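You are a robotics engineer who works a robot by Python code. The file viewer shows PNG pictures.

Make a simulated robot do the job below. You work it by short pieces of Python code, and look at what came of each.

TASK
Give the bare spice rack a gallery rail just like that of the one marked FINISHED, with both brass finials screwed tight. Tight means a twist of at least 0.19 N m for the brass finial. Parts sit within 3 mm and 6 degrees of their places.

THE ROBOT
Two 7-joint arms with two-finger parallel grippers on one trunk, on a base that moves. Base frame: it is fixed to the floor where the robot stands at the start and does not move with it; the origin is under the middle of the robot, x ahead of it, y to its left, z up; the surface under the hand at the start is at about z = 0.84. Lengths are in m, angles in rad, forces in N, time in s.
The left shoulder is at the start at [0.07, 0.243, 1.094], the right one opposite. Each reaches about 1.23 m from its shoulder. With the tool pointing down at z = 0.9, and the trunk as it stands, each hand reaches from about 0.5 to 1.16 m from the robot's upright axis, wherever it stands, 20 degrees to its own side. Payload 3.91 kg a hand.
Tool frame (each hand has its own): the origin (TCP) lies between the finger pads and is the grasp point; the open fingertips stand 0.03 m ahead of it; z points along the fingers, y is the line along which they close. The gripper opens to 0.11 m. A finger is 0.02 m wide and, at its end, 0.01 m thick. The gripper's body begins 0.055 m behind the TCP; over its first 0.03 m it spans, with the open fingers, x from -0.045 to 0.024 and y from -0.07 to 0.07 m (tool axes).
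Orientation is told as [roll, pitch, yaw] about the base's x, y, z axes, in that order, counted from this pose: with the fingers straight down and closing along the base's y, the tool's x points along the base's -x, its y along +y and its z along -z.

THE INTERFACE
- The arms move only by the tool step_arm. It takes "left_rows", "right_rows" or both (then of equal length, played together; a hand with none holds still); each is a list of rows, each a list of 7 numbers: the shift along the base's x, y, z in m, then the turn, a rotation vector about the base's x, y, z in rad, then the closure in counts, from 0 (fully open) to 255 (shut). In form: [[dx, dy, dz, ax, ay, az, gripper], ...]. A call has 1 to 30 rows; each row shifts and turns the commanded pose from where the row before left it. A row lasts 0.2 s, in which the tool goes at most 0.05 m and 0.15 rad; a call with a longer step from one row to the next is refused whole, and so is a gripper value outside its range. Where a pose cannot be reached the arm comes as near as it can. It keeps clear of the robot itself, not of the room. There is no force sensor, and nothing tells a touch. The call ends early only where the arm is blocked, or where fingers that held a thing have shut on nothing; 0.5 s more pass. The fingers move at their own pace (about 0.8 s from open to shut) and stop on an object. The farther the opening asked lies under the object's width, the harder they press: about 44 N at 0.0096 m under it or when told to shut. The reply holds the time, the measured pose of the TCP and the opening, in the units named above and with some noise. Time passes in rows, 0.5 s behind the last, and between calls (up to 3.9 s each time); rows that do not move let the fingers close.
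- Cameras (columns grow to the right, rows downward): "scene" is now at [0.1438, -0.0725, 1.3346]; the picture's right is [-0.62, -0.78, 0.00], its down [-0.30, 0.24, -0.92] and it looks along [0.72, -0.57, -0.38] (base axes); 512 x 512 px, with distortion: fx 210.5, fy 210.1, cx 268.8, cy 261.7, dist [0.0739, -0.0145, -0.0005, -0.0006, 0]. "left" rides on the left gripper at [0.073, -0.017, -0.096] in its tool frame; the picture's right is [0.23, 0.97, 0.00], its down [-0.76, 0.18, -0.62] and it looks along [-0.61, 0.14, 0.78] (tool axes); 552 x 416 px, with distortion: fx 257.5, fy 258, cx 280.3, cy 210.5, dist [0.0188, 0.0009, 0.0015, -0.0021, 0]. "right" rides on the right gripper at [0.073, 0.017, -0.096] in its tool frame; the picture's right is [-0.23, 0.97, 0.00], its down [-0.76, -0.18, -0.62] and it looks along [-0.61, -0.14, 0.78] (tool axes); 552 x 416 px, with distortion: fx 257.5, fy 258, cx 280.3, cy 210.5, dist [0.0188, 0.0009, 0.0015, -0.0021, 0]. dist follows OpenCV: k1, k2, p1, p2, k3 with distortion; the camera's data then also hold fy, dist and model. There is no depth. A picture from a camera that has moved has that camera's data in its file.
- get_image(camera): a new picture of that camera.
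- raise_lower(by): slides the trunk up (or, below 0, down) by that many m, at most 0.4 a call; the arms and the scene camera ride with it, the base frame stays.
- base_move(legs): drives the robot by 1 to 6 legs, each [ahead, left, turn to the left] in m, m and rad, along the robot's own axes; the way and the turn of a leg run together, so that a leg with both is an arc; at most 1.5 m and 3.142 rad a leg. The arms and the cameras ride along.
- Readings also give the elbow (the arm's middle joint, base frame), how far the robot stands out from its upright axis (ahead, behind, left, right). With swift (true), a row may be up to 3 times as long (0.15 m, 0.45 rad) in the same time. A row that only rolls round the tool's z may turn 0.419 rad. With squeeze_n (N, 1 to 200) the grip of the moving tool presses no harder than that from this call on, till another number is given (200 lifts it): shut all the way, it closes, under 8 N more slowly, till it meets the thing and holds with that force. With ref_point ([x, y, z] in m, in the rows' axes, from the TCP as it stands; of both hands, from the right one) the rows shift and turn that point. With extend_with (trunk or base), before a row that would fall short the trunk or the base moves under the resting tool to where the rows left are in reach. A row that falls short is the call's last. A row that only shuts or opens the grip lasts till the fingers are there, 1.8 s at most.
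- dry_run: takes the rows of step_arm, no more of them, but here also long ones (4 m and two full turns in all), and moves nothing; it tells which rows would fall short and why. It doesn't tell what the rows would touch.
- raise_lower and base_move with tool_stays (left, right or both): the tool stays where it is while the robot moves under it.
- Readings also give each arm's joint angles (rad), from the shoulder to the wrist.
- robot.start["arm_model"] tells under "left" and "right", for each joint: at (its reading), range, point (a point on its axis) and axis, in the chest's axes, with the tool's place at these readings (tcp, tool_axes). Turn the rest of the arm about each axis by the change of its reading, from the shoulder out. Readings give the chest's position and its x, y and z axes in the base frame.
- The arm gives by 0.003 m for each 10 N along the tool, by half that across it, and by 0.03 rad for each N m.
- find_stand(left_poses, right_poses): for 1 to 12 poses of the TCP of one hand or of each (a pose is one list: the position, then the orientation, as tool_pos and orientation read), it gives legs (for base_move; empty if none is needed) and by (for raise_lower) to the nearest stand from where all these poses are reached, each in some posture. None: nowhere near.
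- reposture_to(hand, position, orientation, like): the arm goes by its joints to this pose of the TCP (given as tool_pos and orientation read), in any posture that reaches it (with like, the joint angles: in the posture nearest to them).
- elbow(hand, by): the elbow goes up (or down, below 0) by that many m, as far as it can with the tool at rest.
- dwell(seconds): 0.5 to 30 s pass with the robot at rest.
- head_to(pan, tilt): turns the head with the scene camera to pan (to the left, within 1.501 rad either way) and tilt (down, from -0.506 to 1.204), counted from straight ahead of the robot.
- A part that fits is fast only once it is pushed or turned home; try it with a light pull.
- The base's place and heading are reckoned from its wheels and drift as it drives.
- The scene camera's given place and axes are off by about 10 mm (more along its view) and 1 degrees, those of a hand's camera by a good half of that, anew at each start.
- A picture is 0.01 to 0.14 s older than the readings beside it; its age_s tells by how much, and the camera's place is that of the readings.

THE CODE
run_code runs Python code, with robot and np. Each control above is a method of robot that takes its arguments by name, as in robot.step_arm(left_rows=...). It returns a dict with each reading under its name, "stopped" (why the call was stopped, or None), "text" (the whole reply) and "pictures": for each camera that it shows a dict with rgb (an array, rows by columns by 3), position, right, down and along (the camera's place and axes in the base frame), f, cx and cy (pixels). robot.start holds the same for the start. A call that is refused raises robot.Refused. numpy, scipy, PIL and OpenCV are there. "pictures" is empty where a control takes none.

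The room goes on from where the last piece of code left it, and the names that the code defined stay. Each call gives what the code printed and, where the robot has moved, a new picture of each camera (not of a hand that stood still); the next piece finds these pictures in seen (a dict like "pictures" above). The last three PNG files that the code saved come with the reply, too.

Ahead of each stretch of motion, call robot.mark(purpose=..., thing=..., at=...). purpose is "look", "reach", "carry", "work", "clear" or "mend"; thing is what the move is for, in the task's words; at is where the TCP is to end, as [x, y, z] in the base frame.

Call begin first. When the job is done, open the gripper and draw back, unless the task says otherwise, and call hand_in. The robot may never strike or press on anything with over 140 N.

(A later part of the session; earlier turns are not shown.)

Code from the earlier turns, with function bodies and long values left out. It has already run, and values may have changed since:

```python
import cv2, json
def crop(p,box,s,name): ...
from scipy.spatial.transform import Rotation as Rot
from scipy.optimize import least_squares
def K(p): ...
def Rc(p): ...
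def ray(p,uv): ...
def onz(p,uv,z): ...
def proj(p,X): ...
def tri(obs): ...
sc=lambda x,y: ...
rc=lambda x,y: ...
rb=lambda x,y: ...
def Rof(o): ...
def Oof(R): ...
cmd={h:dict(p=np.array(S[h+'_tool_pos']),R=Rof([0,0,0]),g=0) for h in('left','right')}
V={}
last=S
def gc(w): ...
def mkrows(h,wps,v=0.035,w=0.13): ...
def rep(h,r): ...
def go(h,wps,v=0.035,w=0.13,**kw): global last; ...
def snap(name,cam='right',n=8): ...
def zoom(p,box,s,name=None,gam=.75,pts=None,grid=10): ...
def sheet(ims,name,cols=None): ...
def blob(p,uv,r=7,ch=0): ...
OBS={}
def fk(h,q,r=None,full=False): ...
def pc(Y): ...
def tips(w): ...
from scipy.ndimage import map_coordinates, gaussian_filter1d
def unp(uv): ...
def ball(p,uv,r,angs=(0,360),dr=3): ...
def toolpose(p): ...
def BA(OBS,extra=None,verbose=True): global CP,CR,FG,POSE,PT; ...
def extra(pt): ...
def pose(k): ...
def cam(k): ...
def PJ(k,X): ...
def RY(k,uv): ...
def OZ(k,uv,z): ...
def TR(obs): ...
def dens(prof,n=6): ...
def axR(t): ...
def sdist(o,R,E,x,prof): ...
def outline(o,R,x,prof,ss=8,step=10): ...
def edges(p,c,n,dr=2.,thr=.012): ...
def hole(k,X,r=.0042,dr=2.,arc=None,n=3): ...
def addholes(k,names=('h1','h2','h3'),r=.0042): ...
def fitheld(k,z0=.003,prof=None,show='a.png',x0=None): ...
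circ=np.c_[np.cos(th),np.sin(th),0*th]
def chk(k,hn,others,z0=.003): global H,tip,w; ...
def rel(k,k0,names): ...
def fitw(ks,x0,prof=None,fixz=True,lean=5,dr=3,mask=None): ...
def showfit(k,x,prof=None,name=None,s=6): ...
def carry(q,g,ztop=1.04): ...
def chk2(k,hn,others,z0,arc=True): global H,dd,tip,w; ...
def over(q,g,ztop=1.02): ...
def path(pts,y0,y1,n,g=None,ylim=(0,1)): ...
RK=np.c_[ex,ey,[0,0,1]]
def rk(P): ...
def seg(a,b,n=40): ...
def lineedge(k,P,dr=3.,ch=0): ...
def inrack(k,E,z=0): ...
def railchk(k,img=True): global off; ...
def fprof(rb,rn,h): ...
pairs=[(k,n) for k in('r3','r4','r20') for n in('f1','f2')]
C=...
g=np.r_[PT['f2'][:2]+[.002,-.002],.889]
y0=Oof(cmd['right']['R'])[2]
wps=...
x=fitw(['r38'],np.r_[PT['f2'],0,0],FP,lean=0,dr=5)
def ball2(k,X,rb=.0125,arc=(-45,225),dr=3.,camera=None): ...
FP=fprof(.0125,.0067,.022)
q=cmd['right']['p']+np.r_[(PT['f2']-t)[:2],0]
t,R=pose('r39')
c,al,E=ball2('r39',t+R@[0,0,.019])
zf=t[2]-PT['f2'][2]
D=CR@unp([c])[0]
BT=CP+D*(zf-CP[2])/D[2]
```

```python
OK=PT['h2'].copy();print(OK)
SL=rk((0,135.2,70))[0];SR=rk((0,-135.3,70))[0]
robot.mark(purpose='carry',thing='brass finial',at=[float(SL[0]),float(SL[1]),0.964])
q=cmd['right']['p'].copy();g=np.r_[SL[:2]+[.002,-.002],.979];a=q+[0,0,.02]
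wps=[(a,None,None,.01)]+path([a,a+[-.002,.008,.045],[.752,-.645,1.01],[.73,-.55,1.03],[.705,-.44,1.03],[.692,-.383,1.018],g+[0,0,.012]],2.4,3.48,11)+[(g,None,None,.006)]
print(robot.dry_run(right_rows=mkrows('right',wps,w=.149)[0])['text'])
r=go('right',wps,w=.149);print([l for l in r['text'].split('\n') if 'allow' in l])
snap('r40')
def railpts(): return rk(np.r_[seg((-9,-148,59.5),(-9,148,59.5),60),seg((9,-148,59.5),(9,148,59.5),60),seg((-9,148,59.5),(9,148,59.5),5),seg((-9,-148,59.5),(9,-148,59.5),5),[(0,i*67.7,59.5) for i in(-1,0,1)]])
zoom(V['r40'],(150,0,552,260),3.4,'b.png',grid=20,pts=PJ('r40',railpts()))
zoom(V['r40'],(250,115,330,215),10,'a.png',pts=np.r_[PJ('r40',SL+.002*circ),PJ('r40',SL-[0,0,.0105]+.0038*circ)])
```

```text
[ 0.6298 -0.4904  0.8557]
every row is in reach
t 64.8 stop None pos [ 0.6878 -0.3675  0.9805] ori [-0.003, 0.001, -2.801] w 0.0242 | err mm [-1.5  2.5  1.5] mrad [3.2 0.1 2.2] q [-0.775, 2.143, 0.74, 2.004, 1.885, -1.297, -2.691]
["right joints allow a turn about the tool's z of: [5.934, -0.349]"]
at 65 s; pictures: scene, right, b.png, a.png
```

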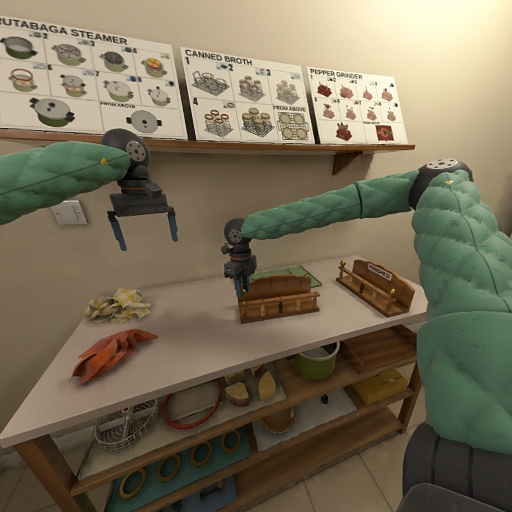

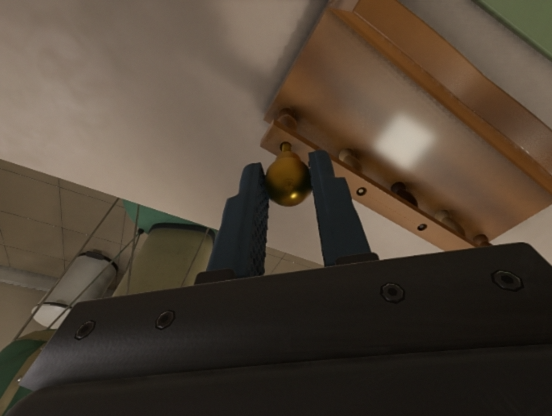

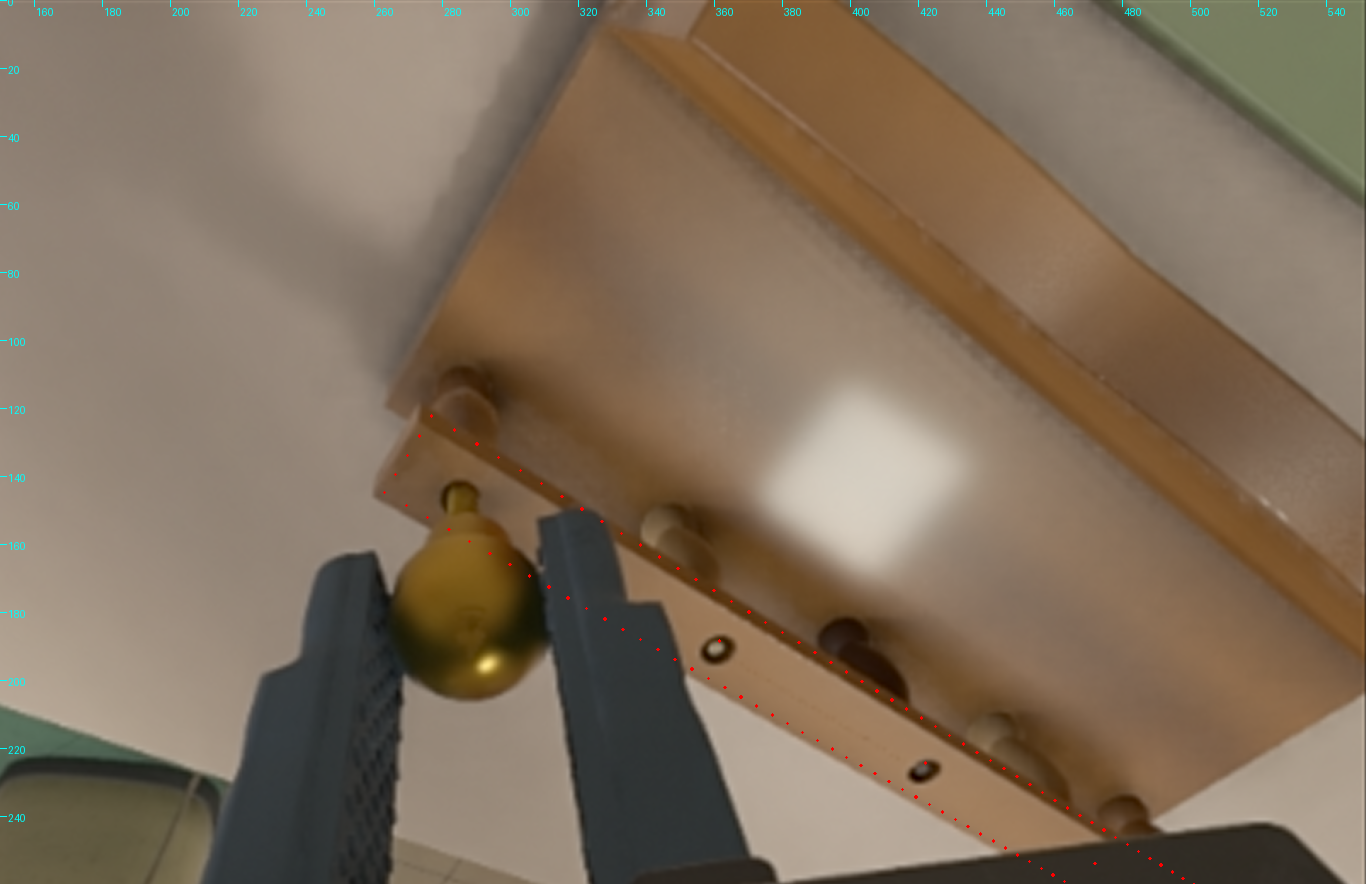

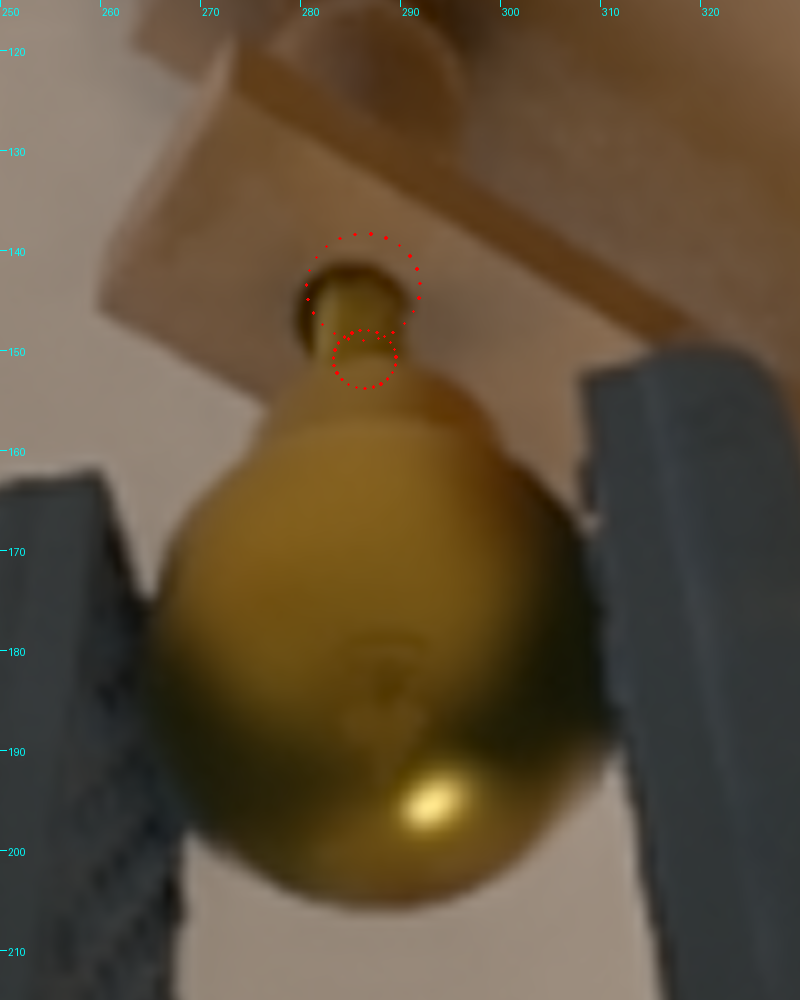

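```python
k='r40';t,R=pose(k);zr=OK[2]+.0595
Hs=[]
for uv,arc in[((285,146.5),(19-95,19+95)),((360.8,190.8),None),((421.8,226.8),None)]:
    X,rr,E=hole(k,OZ(k,uv,zr),.0038,dr=1.2,arc=arc);Hs.append(X);print(RK.T@(X-OK)*1e3,rr*2e3)
print(np.linalg.norm(np.diff(Hs,axis=0),axis=1))
for x,yy in[(-9,(55,-20)),(9,(70,-50))]:
    W=inrack(k,lineedge(k,rk(seg((x-2,yy[0],59.5),(x-2,yy[1],59.5))),1.5),59.5);print(x,np.polyfit(W[:,1],W[:,0],1))
c,al,E=ball2(k,t+R@BT);print(c,al)
print('finial axis',RK.T@(t+R@(BT+[0,0,.022])-OK)*1e3,'stud base',RK.T@(OZ(k,(285.8,145.3),zr)-OK)*1e3)
print('base corners',inrack(k,[(263,119),(327,8.5)]))
```

```text
[ -2.1221 134.6314  59.5   ] 7.965023421918493
[-1.9596 66.5058 59.5   ] 7.666177945915032
[-2.0102 -1.8893 59.5   ] 7.504175933907304
[0.0681 0.0684]
-9 [ -0.0008 -10.9161]
9 [-0.0006  7.0333]
[287.5098 182.3515] 0.09146905192769769
finial axis [ -0.0634 135.0264  84.1903] stud base [ -1.0979 134.9199  59.5   ]
base corners [[-14.4848 149.1235   0.    ]
 [ 72.7467 148.7789   0.    ]]
at 65 s; pictures: none, as the robot has not moved
```

```python
def finchk(k,idx=(1,0),sy=135.4,guess=(-2,-1.3),img=True):
    global fo
    snap(k);t,R=pose(k);Xs=[]
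    for i in idx:
        X,rr,E=hole(k,rk((guess[0],i*67.7+guess[1],59.5))[0],.0038,dr=2.);Xs.append(RK.T@(X-OK)*1e3);print('hole',i,Xs[-1],round(rr*2e3,2))
    c,al,E=ball2(k,t+R@BT);f=RK.T@(t+R@(BT+[0,0,.022])-OK)*1e3
    print('ball px',c,round(al,4),'finial base',f);fo=f,Xs
    if img: zoom(V[k],(245,115,335,215),9,'a.png',pts=outline(*cam(k),np.r_[t+R@BT,0,0],FP)[0],gam=.6)
q=cmd['right']['p']+RK@[-.0012,-.0003,0]
r=go('right',[(q+[0,0,-.009],None,None,.005),(q+[0,0,-.0135],None,None,.0025)])
finchk('r41')
```

```text
t 65.8 stop None pos [ 0.6855 -0.3673  0.968 ] ori [-0.003, 0.001, -2.803] w 0.0242 | err mm [-2.6  2.5  2.5] mrad [3.2 0.1 0.2] q [-0.785, 2.142, 0.731, 2.012, 1.869, -1.278, -2.683]
hole 1 [-0.5822 67.7412 59.5   ] 7.59
hole 0 [-0.5183 -0.1495 59.5   ] 7.58
ball px [287.6233 182.4115] 0.0911 finial base [ -1.6563 134.6041  70.0243]
at 66 s; pictures: scene, right, a.png
```

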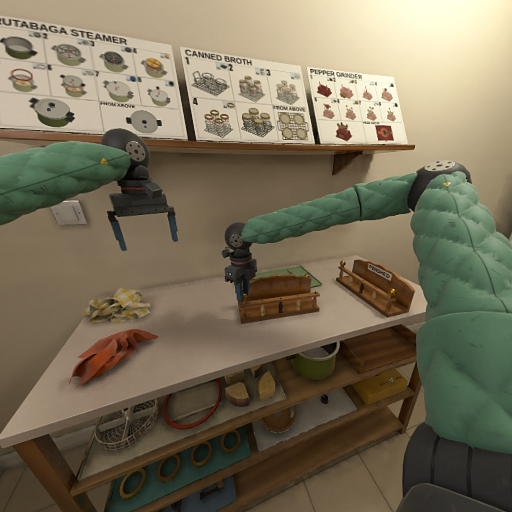

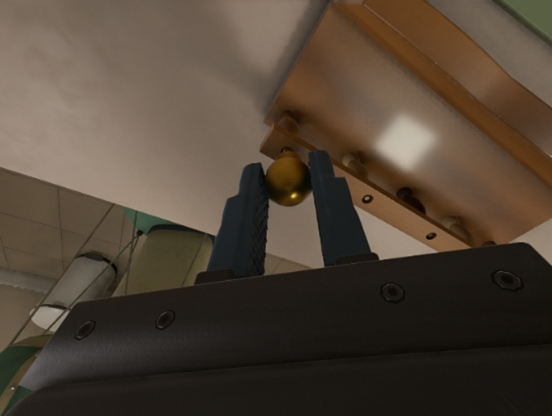

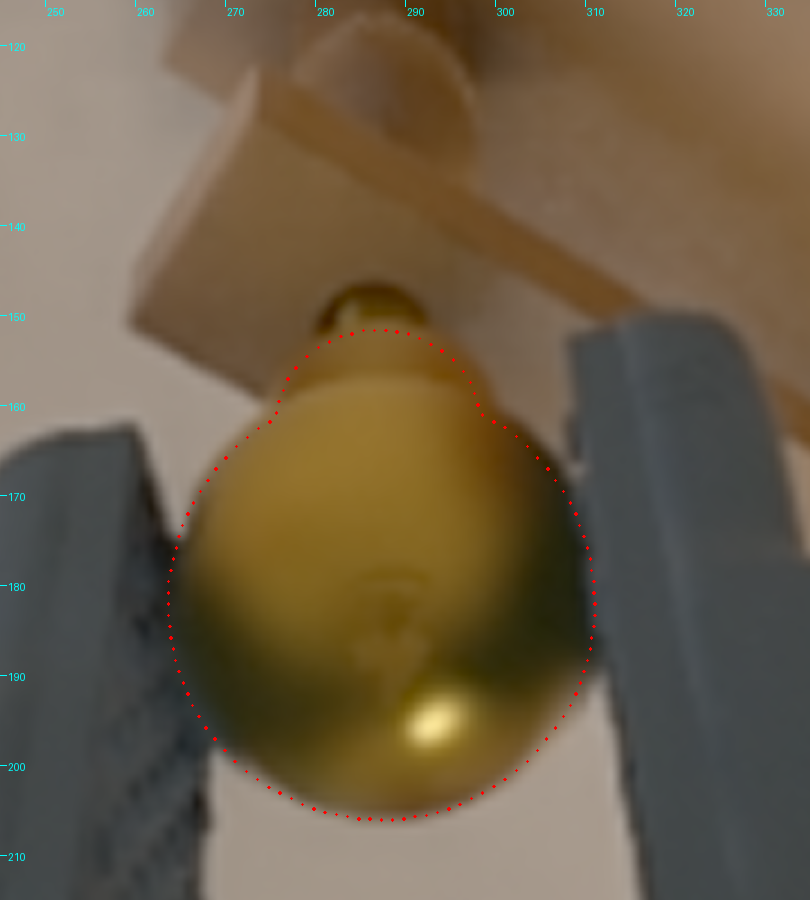

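```python
q=cmd['right']['p']+RK@[.001,.0005,0]
r=go('right',[(q+[0,0,-.0003],None,None),(q+[0,0,-.0045],None,None,.0015)])
finchk('r42',guess=(-.6,0))
```

```text
t 66.9 stop None pos [ 0.6866 -0.3682  0.9645] ori [-0.003, 0.001, -2.803] w 0.0242 | err mm [-2.6  1.6  3.5] mrad [3.2 0.1 0.2] q [-0.791, 2.143, 0.73, 2.011, 1.866, -1.272, -2.683]
hole 1 [-1.1025 66.6279 59.5   ] 7.67
hole 0 [-1.0879 -1.5591 59.5   ] 7.47
ball px [287.6426 182.5769] 0.0907 finial base [ -1.1307 134.6593  66.9443]
at 67 s; pictures: scene, right, a.png
```

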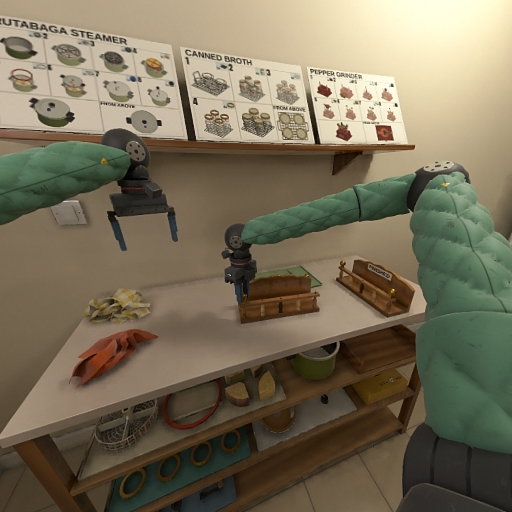

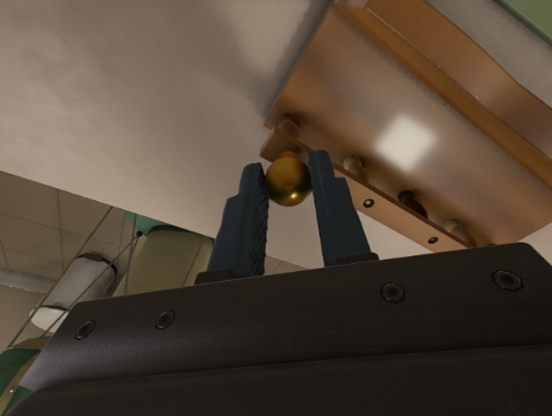

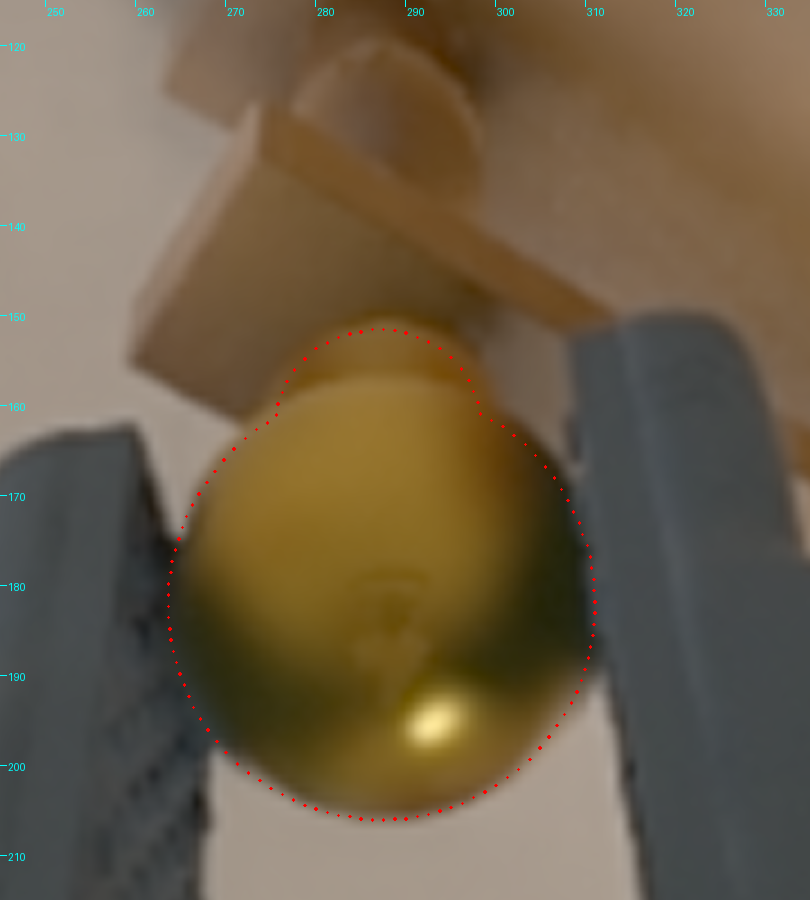

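```python
robot.mark(purpose='work',thing='brass finial',at=[0.6866,-0.368,0.957])
q=cmd['right']['p'].copy()
r=go('right',[(q+[0,0,-.0025],None,None,.0013)])
finchk('r43',guess=(-1,-1),img=False)
```

```text
t 67.6 stop None pos [ 0.687  -0.3687  0.9618] ori [-0.003, 0.003, -2.803] w 0.0242 | err mm [-2.2  1.1  3.3] mrad [ 3.8 -1.8  0.2] q [-0.792, 2.142, 0.726, 2.012, 1.862, -1.269, -2.683]
hole 1 [-1.098  66.5481 59.5   ] 7.66
hole 0 [-0.9787 -1.669  59.5   ] 7.45
ball px [287.5614 182.3592] 0.0914 finial base [ -0.8937 134.2086  64.8208]
at 68 s; pictures: scene
```

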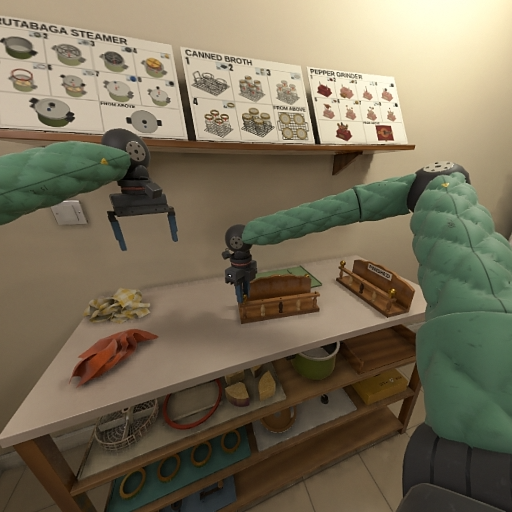

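```python
q=cmd['right']['p'].copy()
r=go('right',[(q+[0,0,-.0035],None,None,.0018)])
finchk('r44',guess=(-1,-1),img=True)
```

```text
t 68.3 stop None pos [ 0.6866 -0.3688  0.9603] ori [-0.003, 0.003, -2.803] w 0.0242 | err mm [-2.6  1.   5.3] mrad [ 3.8 -1.8  0.2] q [-0.805, 2.138, 0.738, 2.011, 1.859, -1.274, -2.683]
hole 1 [-0.4886 66.8168 59.5   ] 7.59
hole 0 [-0.1494 -0.7965 59.5   ] 7.43
ball px [287.6573 182.4859] 0.091 finial base [ -0.5322 134.1502  62.9201]
at 68 s; pictures: scene, a.png
```

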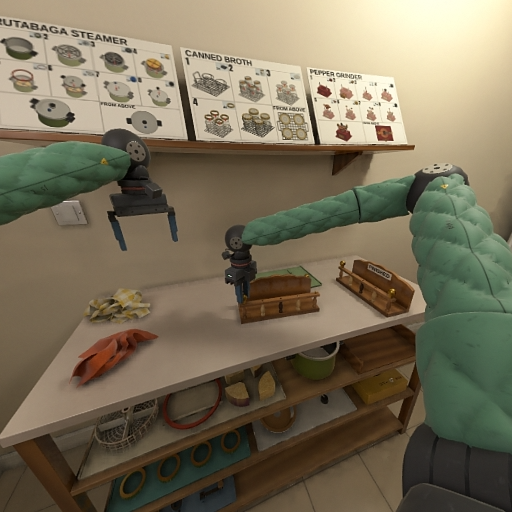

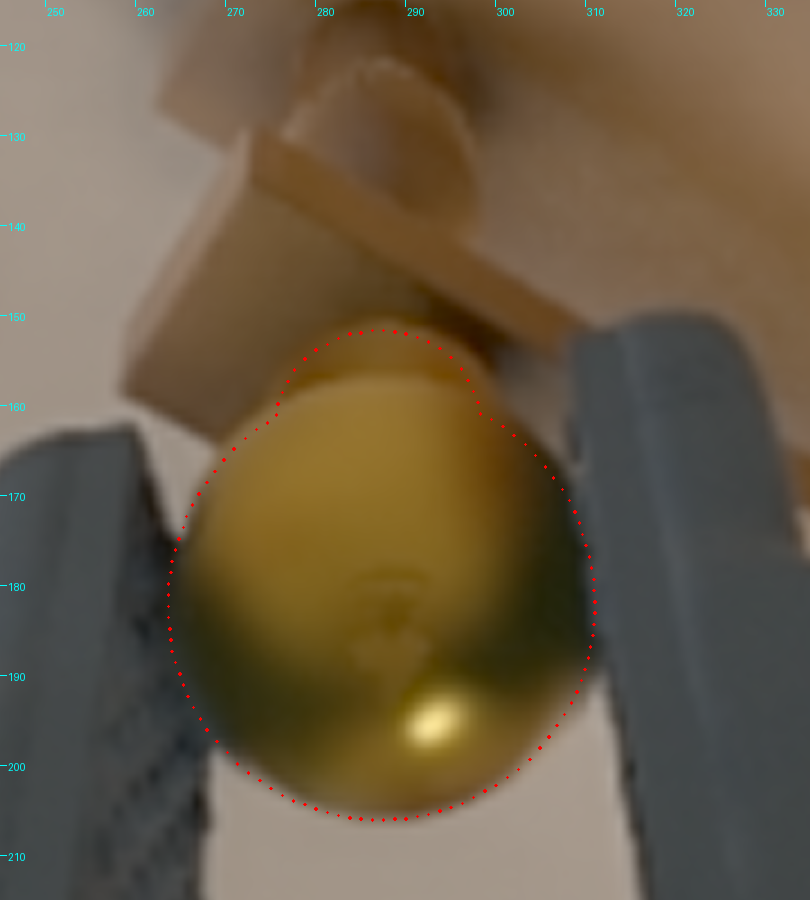

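```python
snap('sA','scene')
def rackshift(k0='sA'):
    p=snap('sB','scene',4);out=[]
    for (x0,y0,x1,y1) in[(292,288,324,318),(262,304,292,324),(372,282,412,322)]:
        a=cv2.resize(V[k0]['f32'][y0:y1,x0:x1],None,fx=5,fy=5,interpolation=cv2.INTER_CUBIC);b=cv2.resize(p['f32'][y0-8:y1+8,x0-8:x1+8],None,fx=5,fy=5,interpolation=cv2.INTER_CUBIC)
        m=cv2.matchTemplate(b,a,cv2.TM_CCOEFF_NORMED);_,s,_,l=cv2.minMaxLoc(m);out.append(((l[0]-40)/5,(l[1]-40)/5,round(s,2)))
    return out
NT=[0]
def turn(a,n=None,dz=0,g=None,**kw):
    global last,r,yerr,zf_
    h='right';n=n or int(np.ceil(abs(a)/.4-1e-9));g=cmd[h]['g'] if g is None else g
    rows=([[0,0,dz,0,0,0,g]] if dz else [])+[[0,0,0,0,0,-a/n,g]]*n
    r=robot.step_arm(right_rows=rows,**kw);last=r
    cmd[h]=dict(p=cmd[h]['p']+[0,0,dz],R=Rot.from_rotvec([0,0,-a]).as_matrix()@cmd[h]['R'],g=g);rep(h,r)
    if r['stopped']: print(r['text'])
    NT[0]+=1;k='t%d'%NT[0];snap(k,n=4);t,R=pose(k)
    yerr=Rot.from_matrix(R@cmd[h]['R'].T).as_rotvec()[2]*1e3;f=RK.T@(t+R@(BT+[0,0,.022])-OK)*1e3;zf_=f[2]
    print('   ',k,'finial base',np.round(f,1),'yaw lag',round(yerr,1),'scene',rackshift())
turn(1.6,squeeze_n=10)
```

```text
t 69.6 stop None pos [ 0.6868 -0.3676  0.959 ] ori [0.0, 0.001, 1.882] w 0.0244 | err mm [-2.4  2.2  4. ] mrad [-1.  -0.3  2. ] q [-0.703, 2.217, 0.583, 2.009, 1.925, -1.176, -1.114]
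    t1 finial base [ -0.7 135.6  61.9] yaw lag 1.6 scene [(0.0, 0.4, 0.99), (0.0, 0.2, 0.99), (0.0, 0.2, 0.99)]
at 70 s; pictures: scene, right
```

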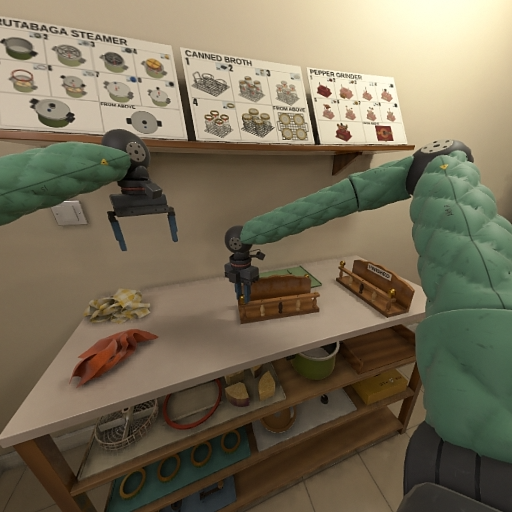

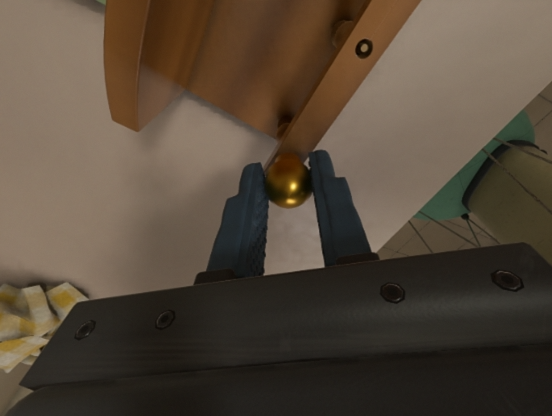

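```python
def ballz(k):
    t,R=pose(k);c,al,E=ball2(k,t+R@BT,dr=4);D=CR@unp([c])[0];B=CP+D*(BT[0]-CP[0])/D[0]
    print('    ball px',c,round(al,4),'in tool',np.round(B*1e3,1),'base height',round((t[2]-B[2]-.022-OK[2])*1e3,1));return B
ballz('r44');ballz('t1')
turn(1.2);ballz('t2')
sheet([zoom(V[k],(245,115,335,215),6,gam=.6) for k in('t1','t2')],'a.png')
```

```text
ball px [287.6108 182.4391] 0.0911 in tool [ 0.  -0.  19.5] base height 63.0
    ball px [287.7872 183.1281] 0.0956 in tool [ 0.   0.1 18.8] base height 62.7
t 70.6 stop None pos [ 0.687  -0.3683  0.9589] ori [0.002, -0.004, 0.678] w 0.0243 | err mm [-2.2  1.5  3.9] mrad [ 4.1 -1.9 -2. ] q [-0.618, 2.314, 0.435, 2.011, 2.014, -1.059, 0.038]
    t2 finial base [ -0.5 135.7  61.6] yaw lag -2.4 scene [(0.0, 0.6, 0.99), (-0.2, 0.4, 0.99), (0.2, 0.2, 0.99)]
    ball px [287.6676 183.8539] 0.0933 in tool [ 0.  -0.  18.2] base height 63.0
at 71 s; pictures: scene, right, a.png
```

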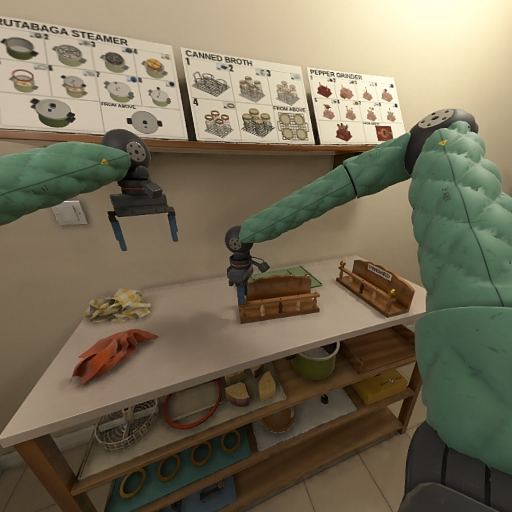

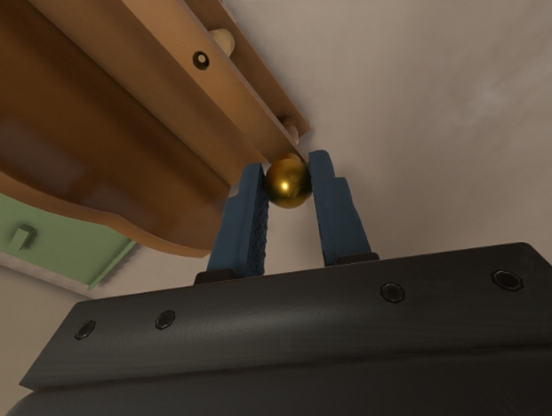

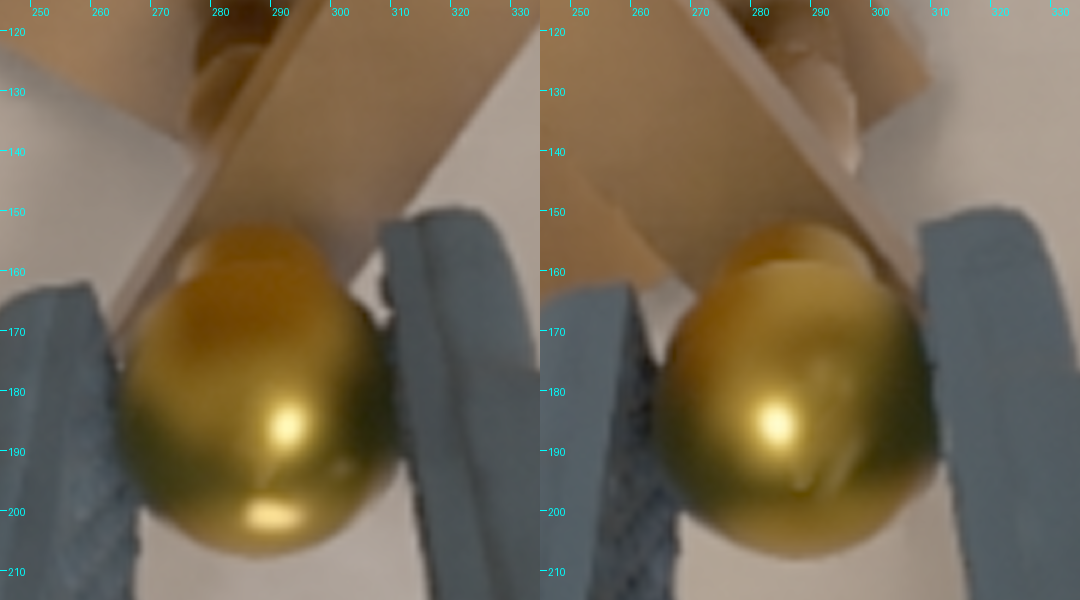

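```python
turn(1.2);ballz('t3')
sh=rackshift()
if yerr<5 and abs(sh[0][1]-sh[2][1])<1.2:
    turn(1.2);ballz('t4')
print([l for l in r['text'].split('\n') if 'allow' in l])
sheet([zoom(V[k],(245,115,335,215),6,gam=.6) for k in('t3','t%d'%NT[0])],'a.png')
```

```text
t 71.6 stop None pos [ 0.6876 -0.3674  0.9583] ori [0.0, -0.001, -0.517] w 0.0244 | err mm [-1.6  2.4  3.3] mrad [-0.5 -0.9  3. ] q [-0.536, 2.484, 0.25, 2.009, 2.189, -0.895, 1.114]
    t3 finial base [ -0.  135.5  60.6] yaw lag 2.6 scene [(0.4, 0.4, 0.99), (0.0, 0.2, 0.99), (0.2, 0.0, 0.99)]
    ball px [287.9086 184.0247] 0.0967 in tool [ 0.   0.1 18. ] base height 62.2
t 72.7 stop None pos [ 0.6872 -0.3682  0.9572] ori [-0.004, 0.004, -1.721] w 0.0243 | err mm [-2.   1.6  2.2] mrad [ 4.6  3.4 -1. ] q [-0.527, 2.517, 0.218, 2.007, 2.234, -0.867, 2.283]
    t4 finial base [ -0.1 135.   60.3] yaw lag -0.7 scene [(0.4, 0.4, 0.99), (0.2, 0.0, 0.99), (0.2, 0.0, 0.99)]
    ball px [287.7954 184.2744] 0.095 in tool [ 0.   0.1 17.8] base height 62.1
["right joints allow a turn about the tool's z of: [0.698, -5.411]"]
at 73 s; pictures: scene, right, a.png
```

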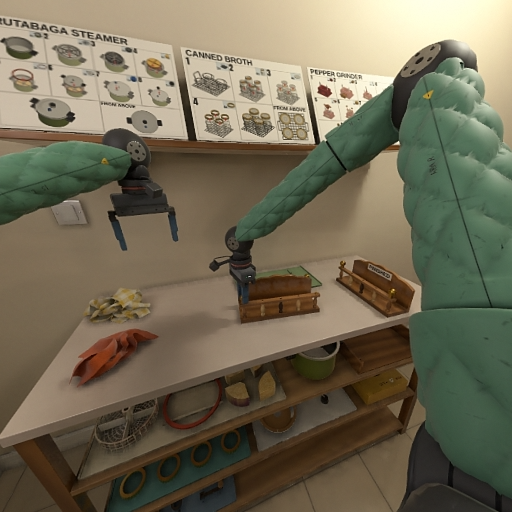

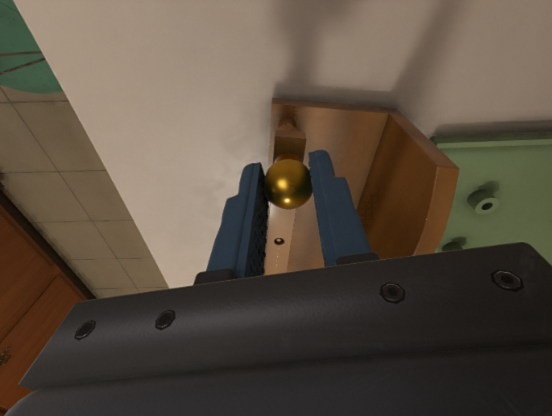

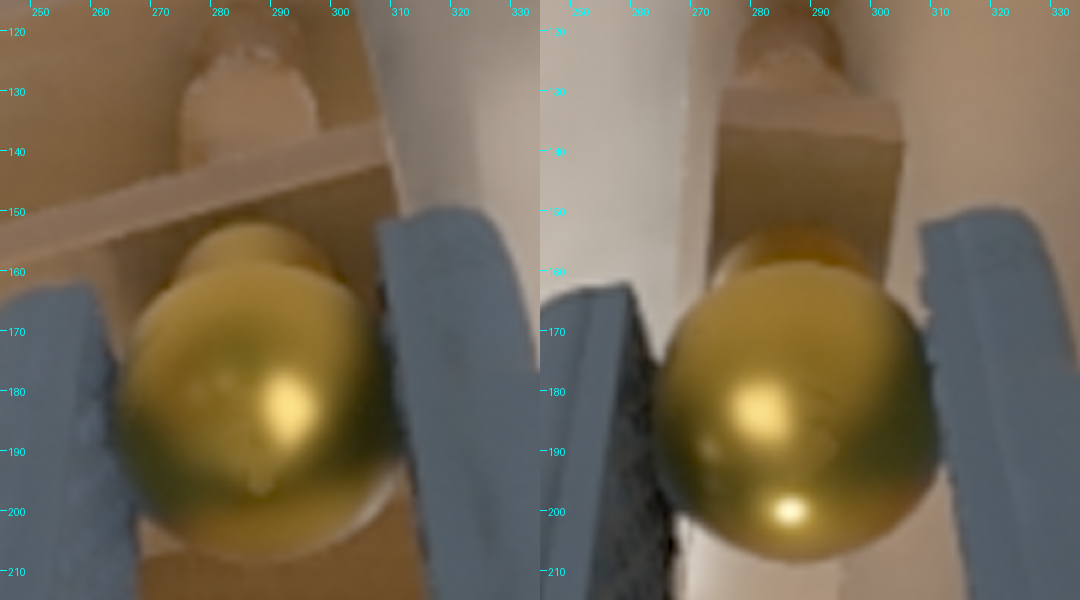

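```python
turn(.09,n=3,squeeze_n=25);ballz('t5')
def rackyaw(k,lines):
    out=[]
    for a,b in lines:
        W=inrack(k,lineedge(k,rk(seg(a,b)),4),a[2]);d=np.array(b[:2])-a[:2]
        u=np.linalg.svd(W[:,:2]-W[:,:2].mean(0))[2][0];u*=np.sign(u@d);out.append(round(1e3*np.arcsin((d[0]*u[1]-d[1]*u[0])/np.linalg.norm(d)),1))
    return out
for k in('t4','t5'): print(rackyaw(k,[((-10,150,0),(70,150,0)),((75,140,0),(75,30,0))]))
```

```text
t 73.5 stop None pos [ 0.687  -0.3683  0.9572] ori [-0.002, 0.0, -1.808] w 0.0238 | err mm [-2.2  1.5  2.2] mrad [0.5 1.9 2. ] q [-0.545, 2.461, 0.271, 2.011, 2.164, -0.916, 2.424]
    t5 finial base [ -0.5 134.4  60.4] yaw lag 1.5 scene [(0.4, 0.2, 0.99), (0.2, 0.0, 0.99), (0.4, 0.0, 0.99)]
    ball px [287.8735 184.207 ] 0.0948 in tool [ 0.   0.1 17.8] base height 62.2
[np.float64(-9.9), np.float64(4.2)]
[np.float64(-10.9), np.float64(-1.7)]
at 73 s; pictures: scene, right
```

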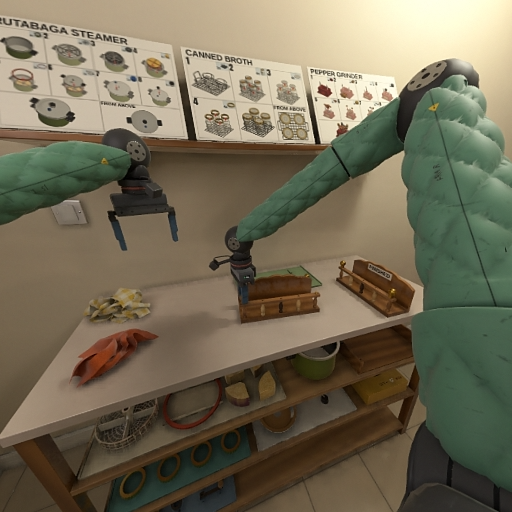

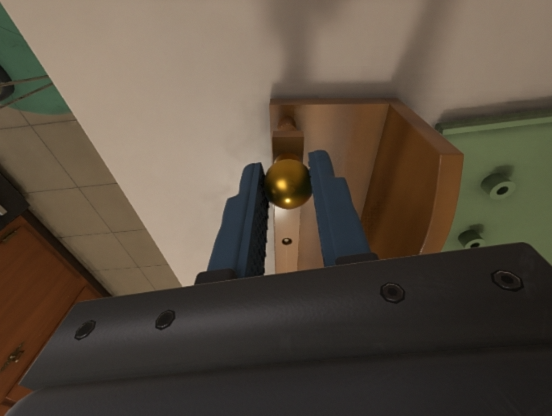

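```python
print('F',PT['F'],'f',PT['f2'],'OK',OK)
a=blob(V['r0'],(88.7,211.3),4)[0];b=blob(V['r1'],(41.3,168.2),6)[0];c=blob(V['r5'],(57,285),5)[0]
print('finished rail hole',TR([('r0',a),('r1',b),('r5',c)]))
ims=[]
for k in('r0','r1'):
    c,al,E=ball2(k,PT['F'],arc=(0,270),dr=1.5);print(c,OBS[k,'F'],np.sin(al)*np.linalg.norm(cam(k)[0]-PT['F']))
for h in(.020,.023):
  for k,n in[('r20','f1'),('r20','f2'),('r3','f2')]:
    ims.append(showfit(k,np.r_[PT[n],0,0],fprof(.0125,.007,h),s=6))
sheet(ims,'a.png',3)
sheet([showfit(k,np.r_[PT['F'],0,0],fprof(.0125,.007,.021),s=10) for k in('r0','r1')],'b.png')
```

```text
F [ 0.645 -0.889  0.937] f [ 0.764  -0.7011  0.87  ] OK [ 0.6298 -0.4904  0.8557]
finished rail hole (array([ 0.5808, -0.8662,  0.918 ]), [[-0.15, 0.19], [-0.2, -0.31], [0.37, -0.05]])
[ 96.2507 254.0887] [ 96.2809 254.0595] 0.012431477033318225
[ 65.9449 222.6961] [ 66.0218 222.6512] 0.012618147288370556
at 73 s; pictures: a.png, b.png
```

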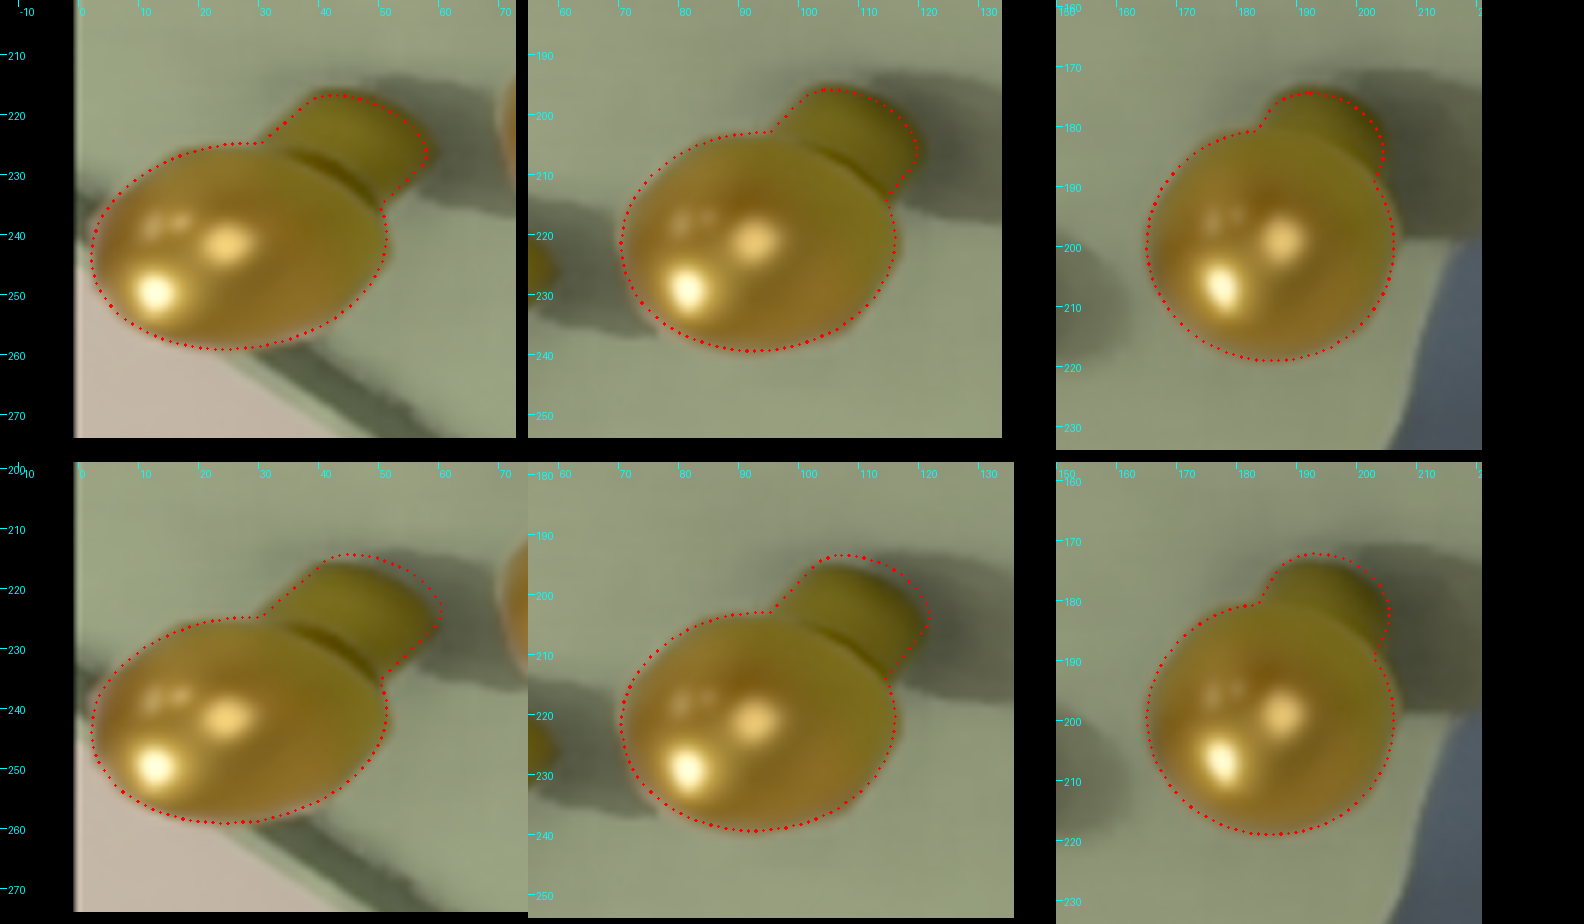

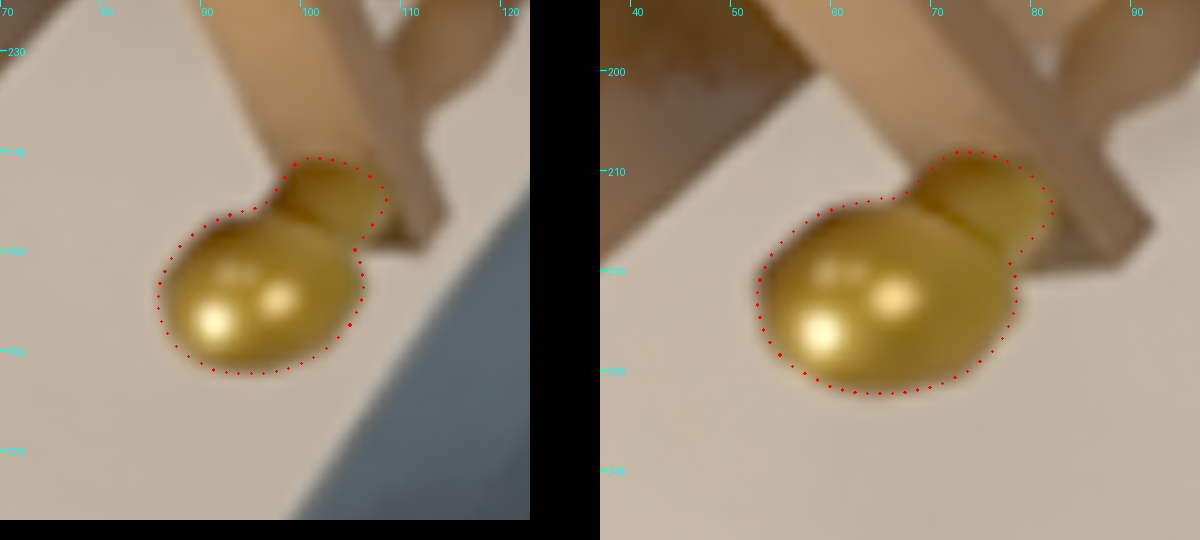

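```python
FP=fprof(.0125,.0075,.020)
turn(.4,squeeze_n=14);ballz('t6')
def rewind(a,w=.036,dp=(0,0,0)):
    global last,r
    h='right';n=int(np.ceil(a/.41));g=gc(w)
    r=robot.step_arm(right_rows=[[0,0,0,0,0,0,g]]+[[0,0,0,0,0,a/n,g]]*n);last=r
    cmd[h]=dict(p=cmd[h]['p'],R=Rot.from_rotvec([0,0,a]).as_matrix()@cmd[h]['R'],g=g);rep(h,r)
    if r['stopped']: print(r['text'])
    NT[0]+=1;k='t%d'%NT[0];snap(k);print(k,[l for l in r['text'].split('\n') if 'allow' in l]);return k
k=rewind(5.69)
def relball(k,idx=(1,0),sgn=1):
    t,R=pose(k);Xs=[]
    for i in idx:
        c=blob(V[k],PJ(k,rk((-.5,i*67.7-.5,59.5)))[0],9)[0]
        X,rr,E=hole(k,OZ(k,c,OK[2]+.0595),.0038,dr=2.);Xs.append(RK.T@(X-OK)*1e3)
    st=Xs[0]+[0,67.7*sgn,0];c,al,E=ball2(k,rk(st+[0,0,23])[0],dr=4)
    o,d=RY(k,c);o=RK.T@(o-OK)*1e3;d=RK.T@d;s=((st-o)[:2]@d[:2])/(d[:2]@d[:2]);B=o+s*d
    print(k,'holes',np.round(Xs,1).tolist(),'ball',c,round(al,4),'rel stud',np.round(B-st,1),'tcp rel ball',np.round(RK.T@(t-OK)*1e3-B,1));return rk(B)[0]
for kk in('r43','r44',k): B=relball(kk)
sheet([zoom(V[kk],(245,115,335,215),7,gam=.6) for kk in('r44',k)],'a.png')
```

```text
t 74.3 stop None pos [ 0.6875 -0.3687  0.956 ] ori [-0.004, 0.005, -2.208] w 0.0243 | err mm [-1.7  1.1  1. ] mrad [6.4 0.2 2. ] q [-0.524, 2.525, 0.209, 2.011, 2.243, -0.855, 2.765]
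    t6 finial base [  0.3 134.9  59.7] yaw lag 1.6 scene [(0.4, 0.4, 0.99), (0.0, 0.2, 0.99), (0.2, 0.0, 0.99)]
    ball px [287.9975 183.9163] 0.0961 in tool [ 0.   0.2 18.1] base height 61.3
t 78.1 stop None pos [ 0.6872 -0.3689  0.9575] ori [0.001, 0.003, -2.8] w 0.0364 | err mm [-2.   0.9  2.5] mrad [ 0.1 -3.2  3.2] q [-0.892, 2.096, 0.853, 2.012, 1.81, -1.337, -2.66]
t7 ["right joints allow a turn about the tool's z of: [5.934, -0.349]"]
r43 holes [[-1.1, 66.5, 59.5], [-1.0, -1.7, 59.5]] ball [287.8595 181.8396] 0.0934 rel stud [ 0.3 -0.4 26.6] tcp rel ball [ 0.   0.1 20.3]
r44 holes [[-0.5, 66.8, 59.5], [-0.1, -0.8, 59.5]] ball [287.9217 181.9141] 0.0932 rel stud [ 0.4 -0.6 25.4] tcp rel ball [-0.3 -0.1 19.6]
t7 holes [[-5.4, 62.8, 59.5], [-8.0, -8.7, 59.5]] ball [285.7455 182.9798] 0.0942 rel stud [-0.5  0.8 13.9] tcp rel ball [ 5.6  2.5 28.4]
at 78 s; pictures: scene, right, a.png
```

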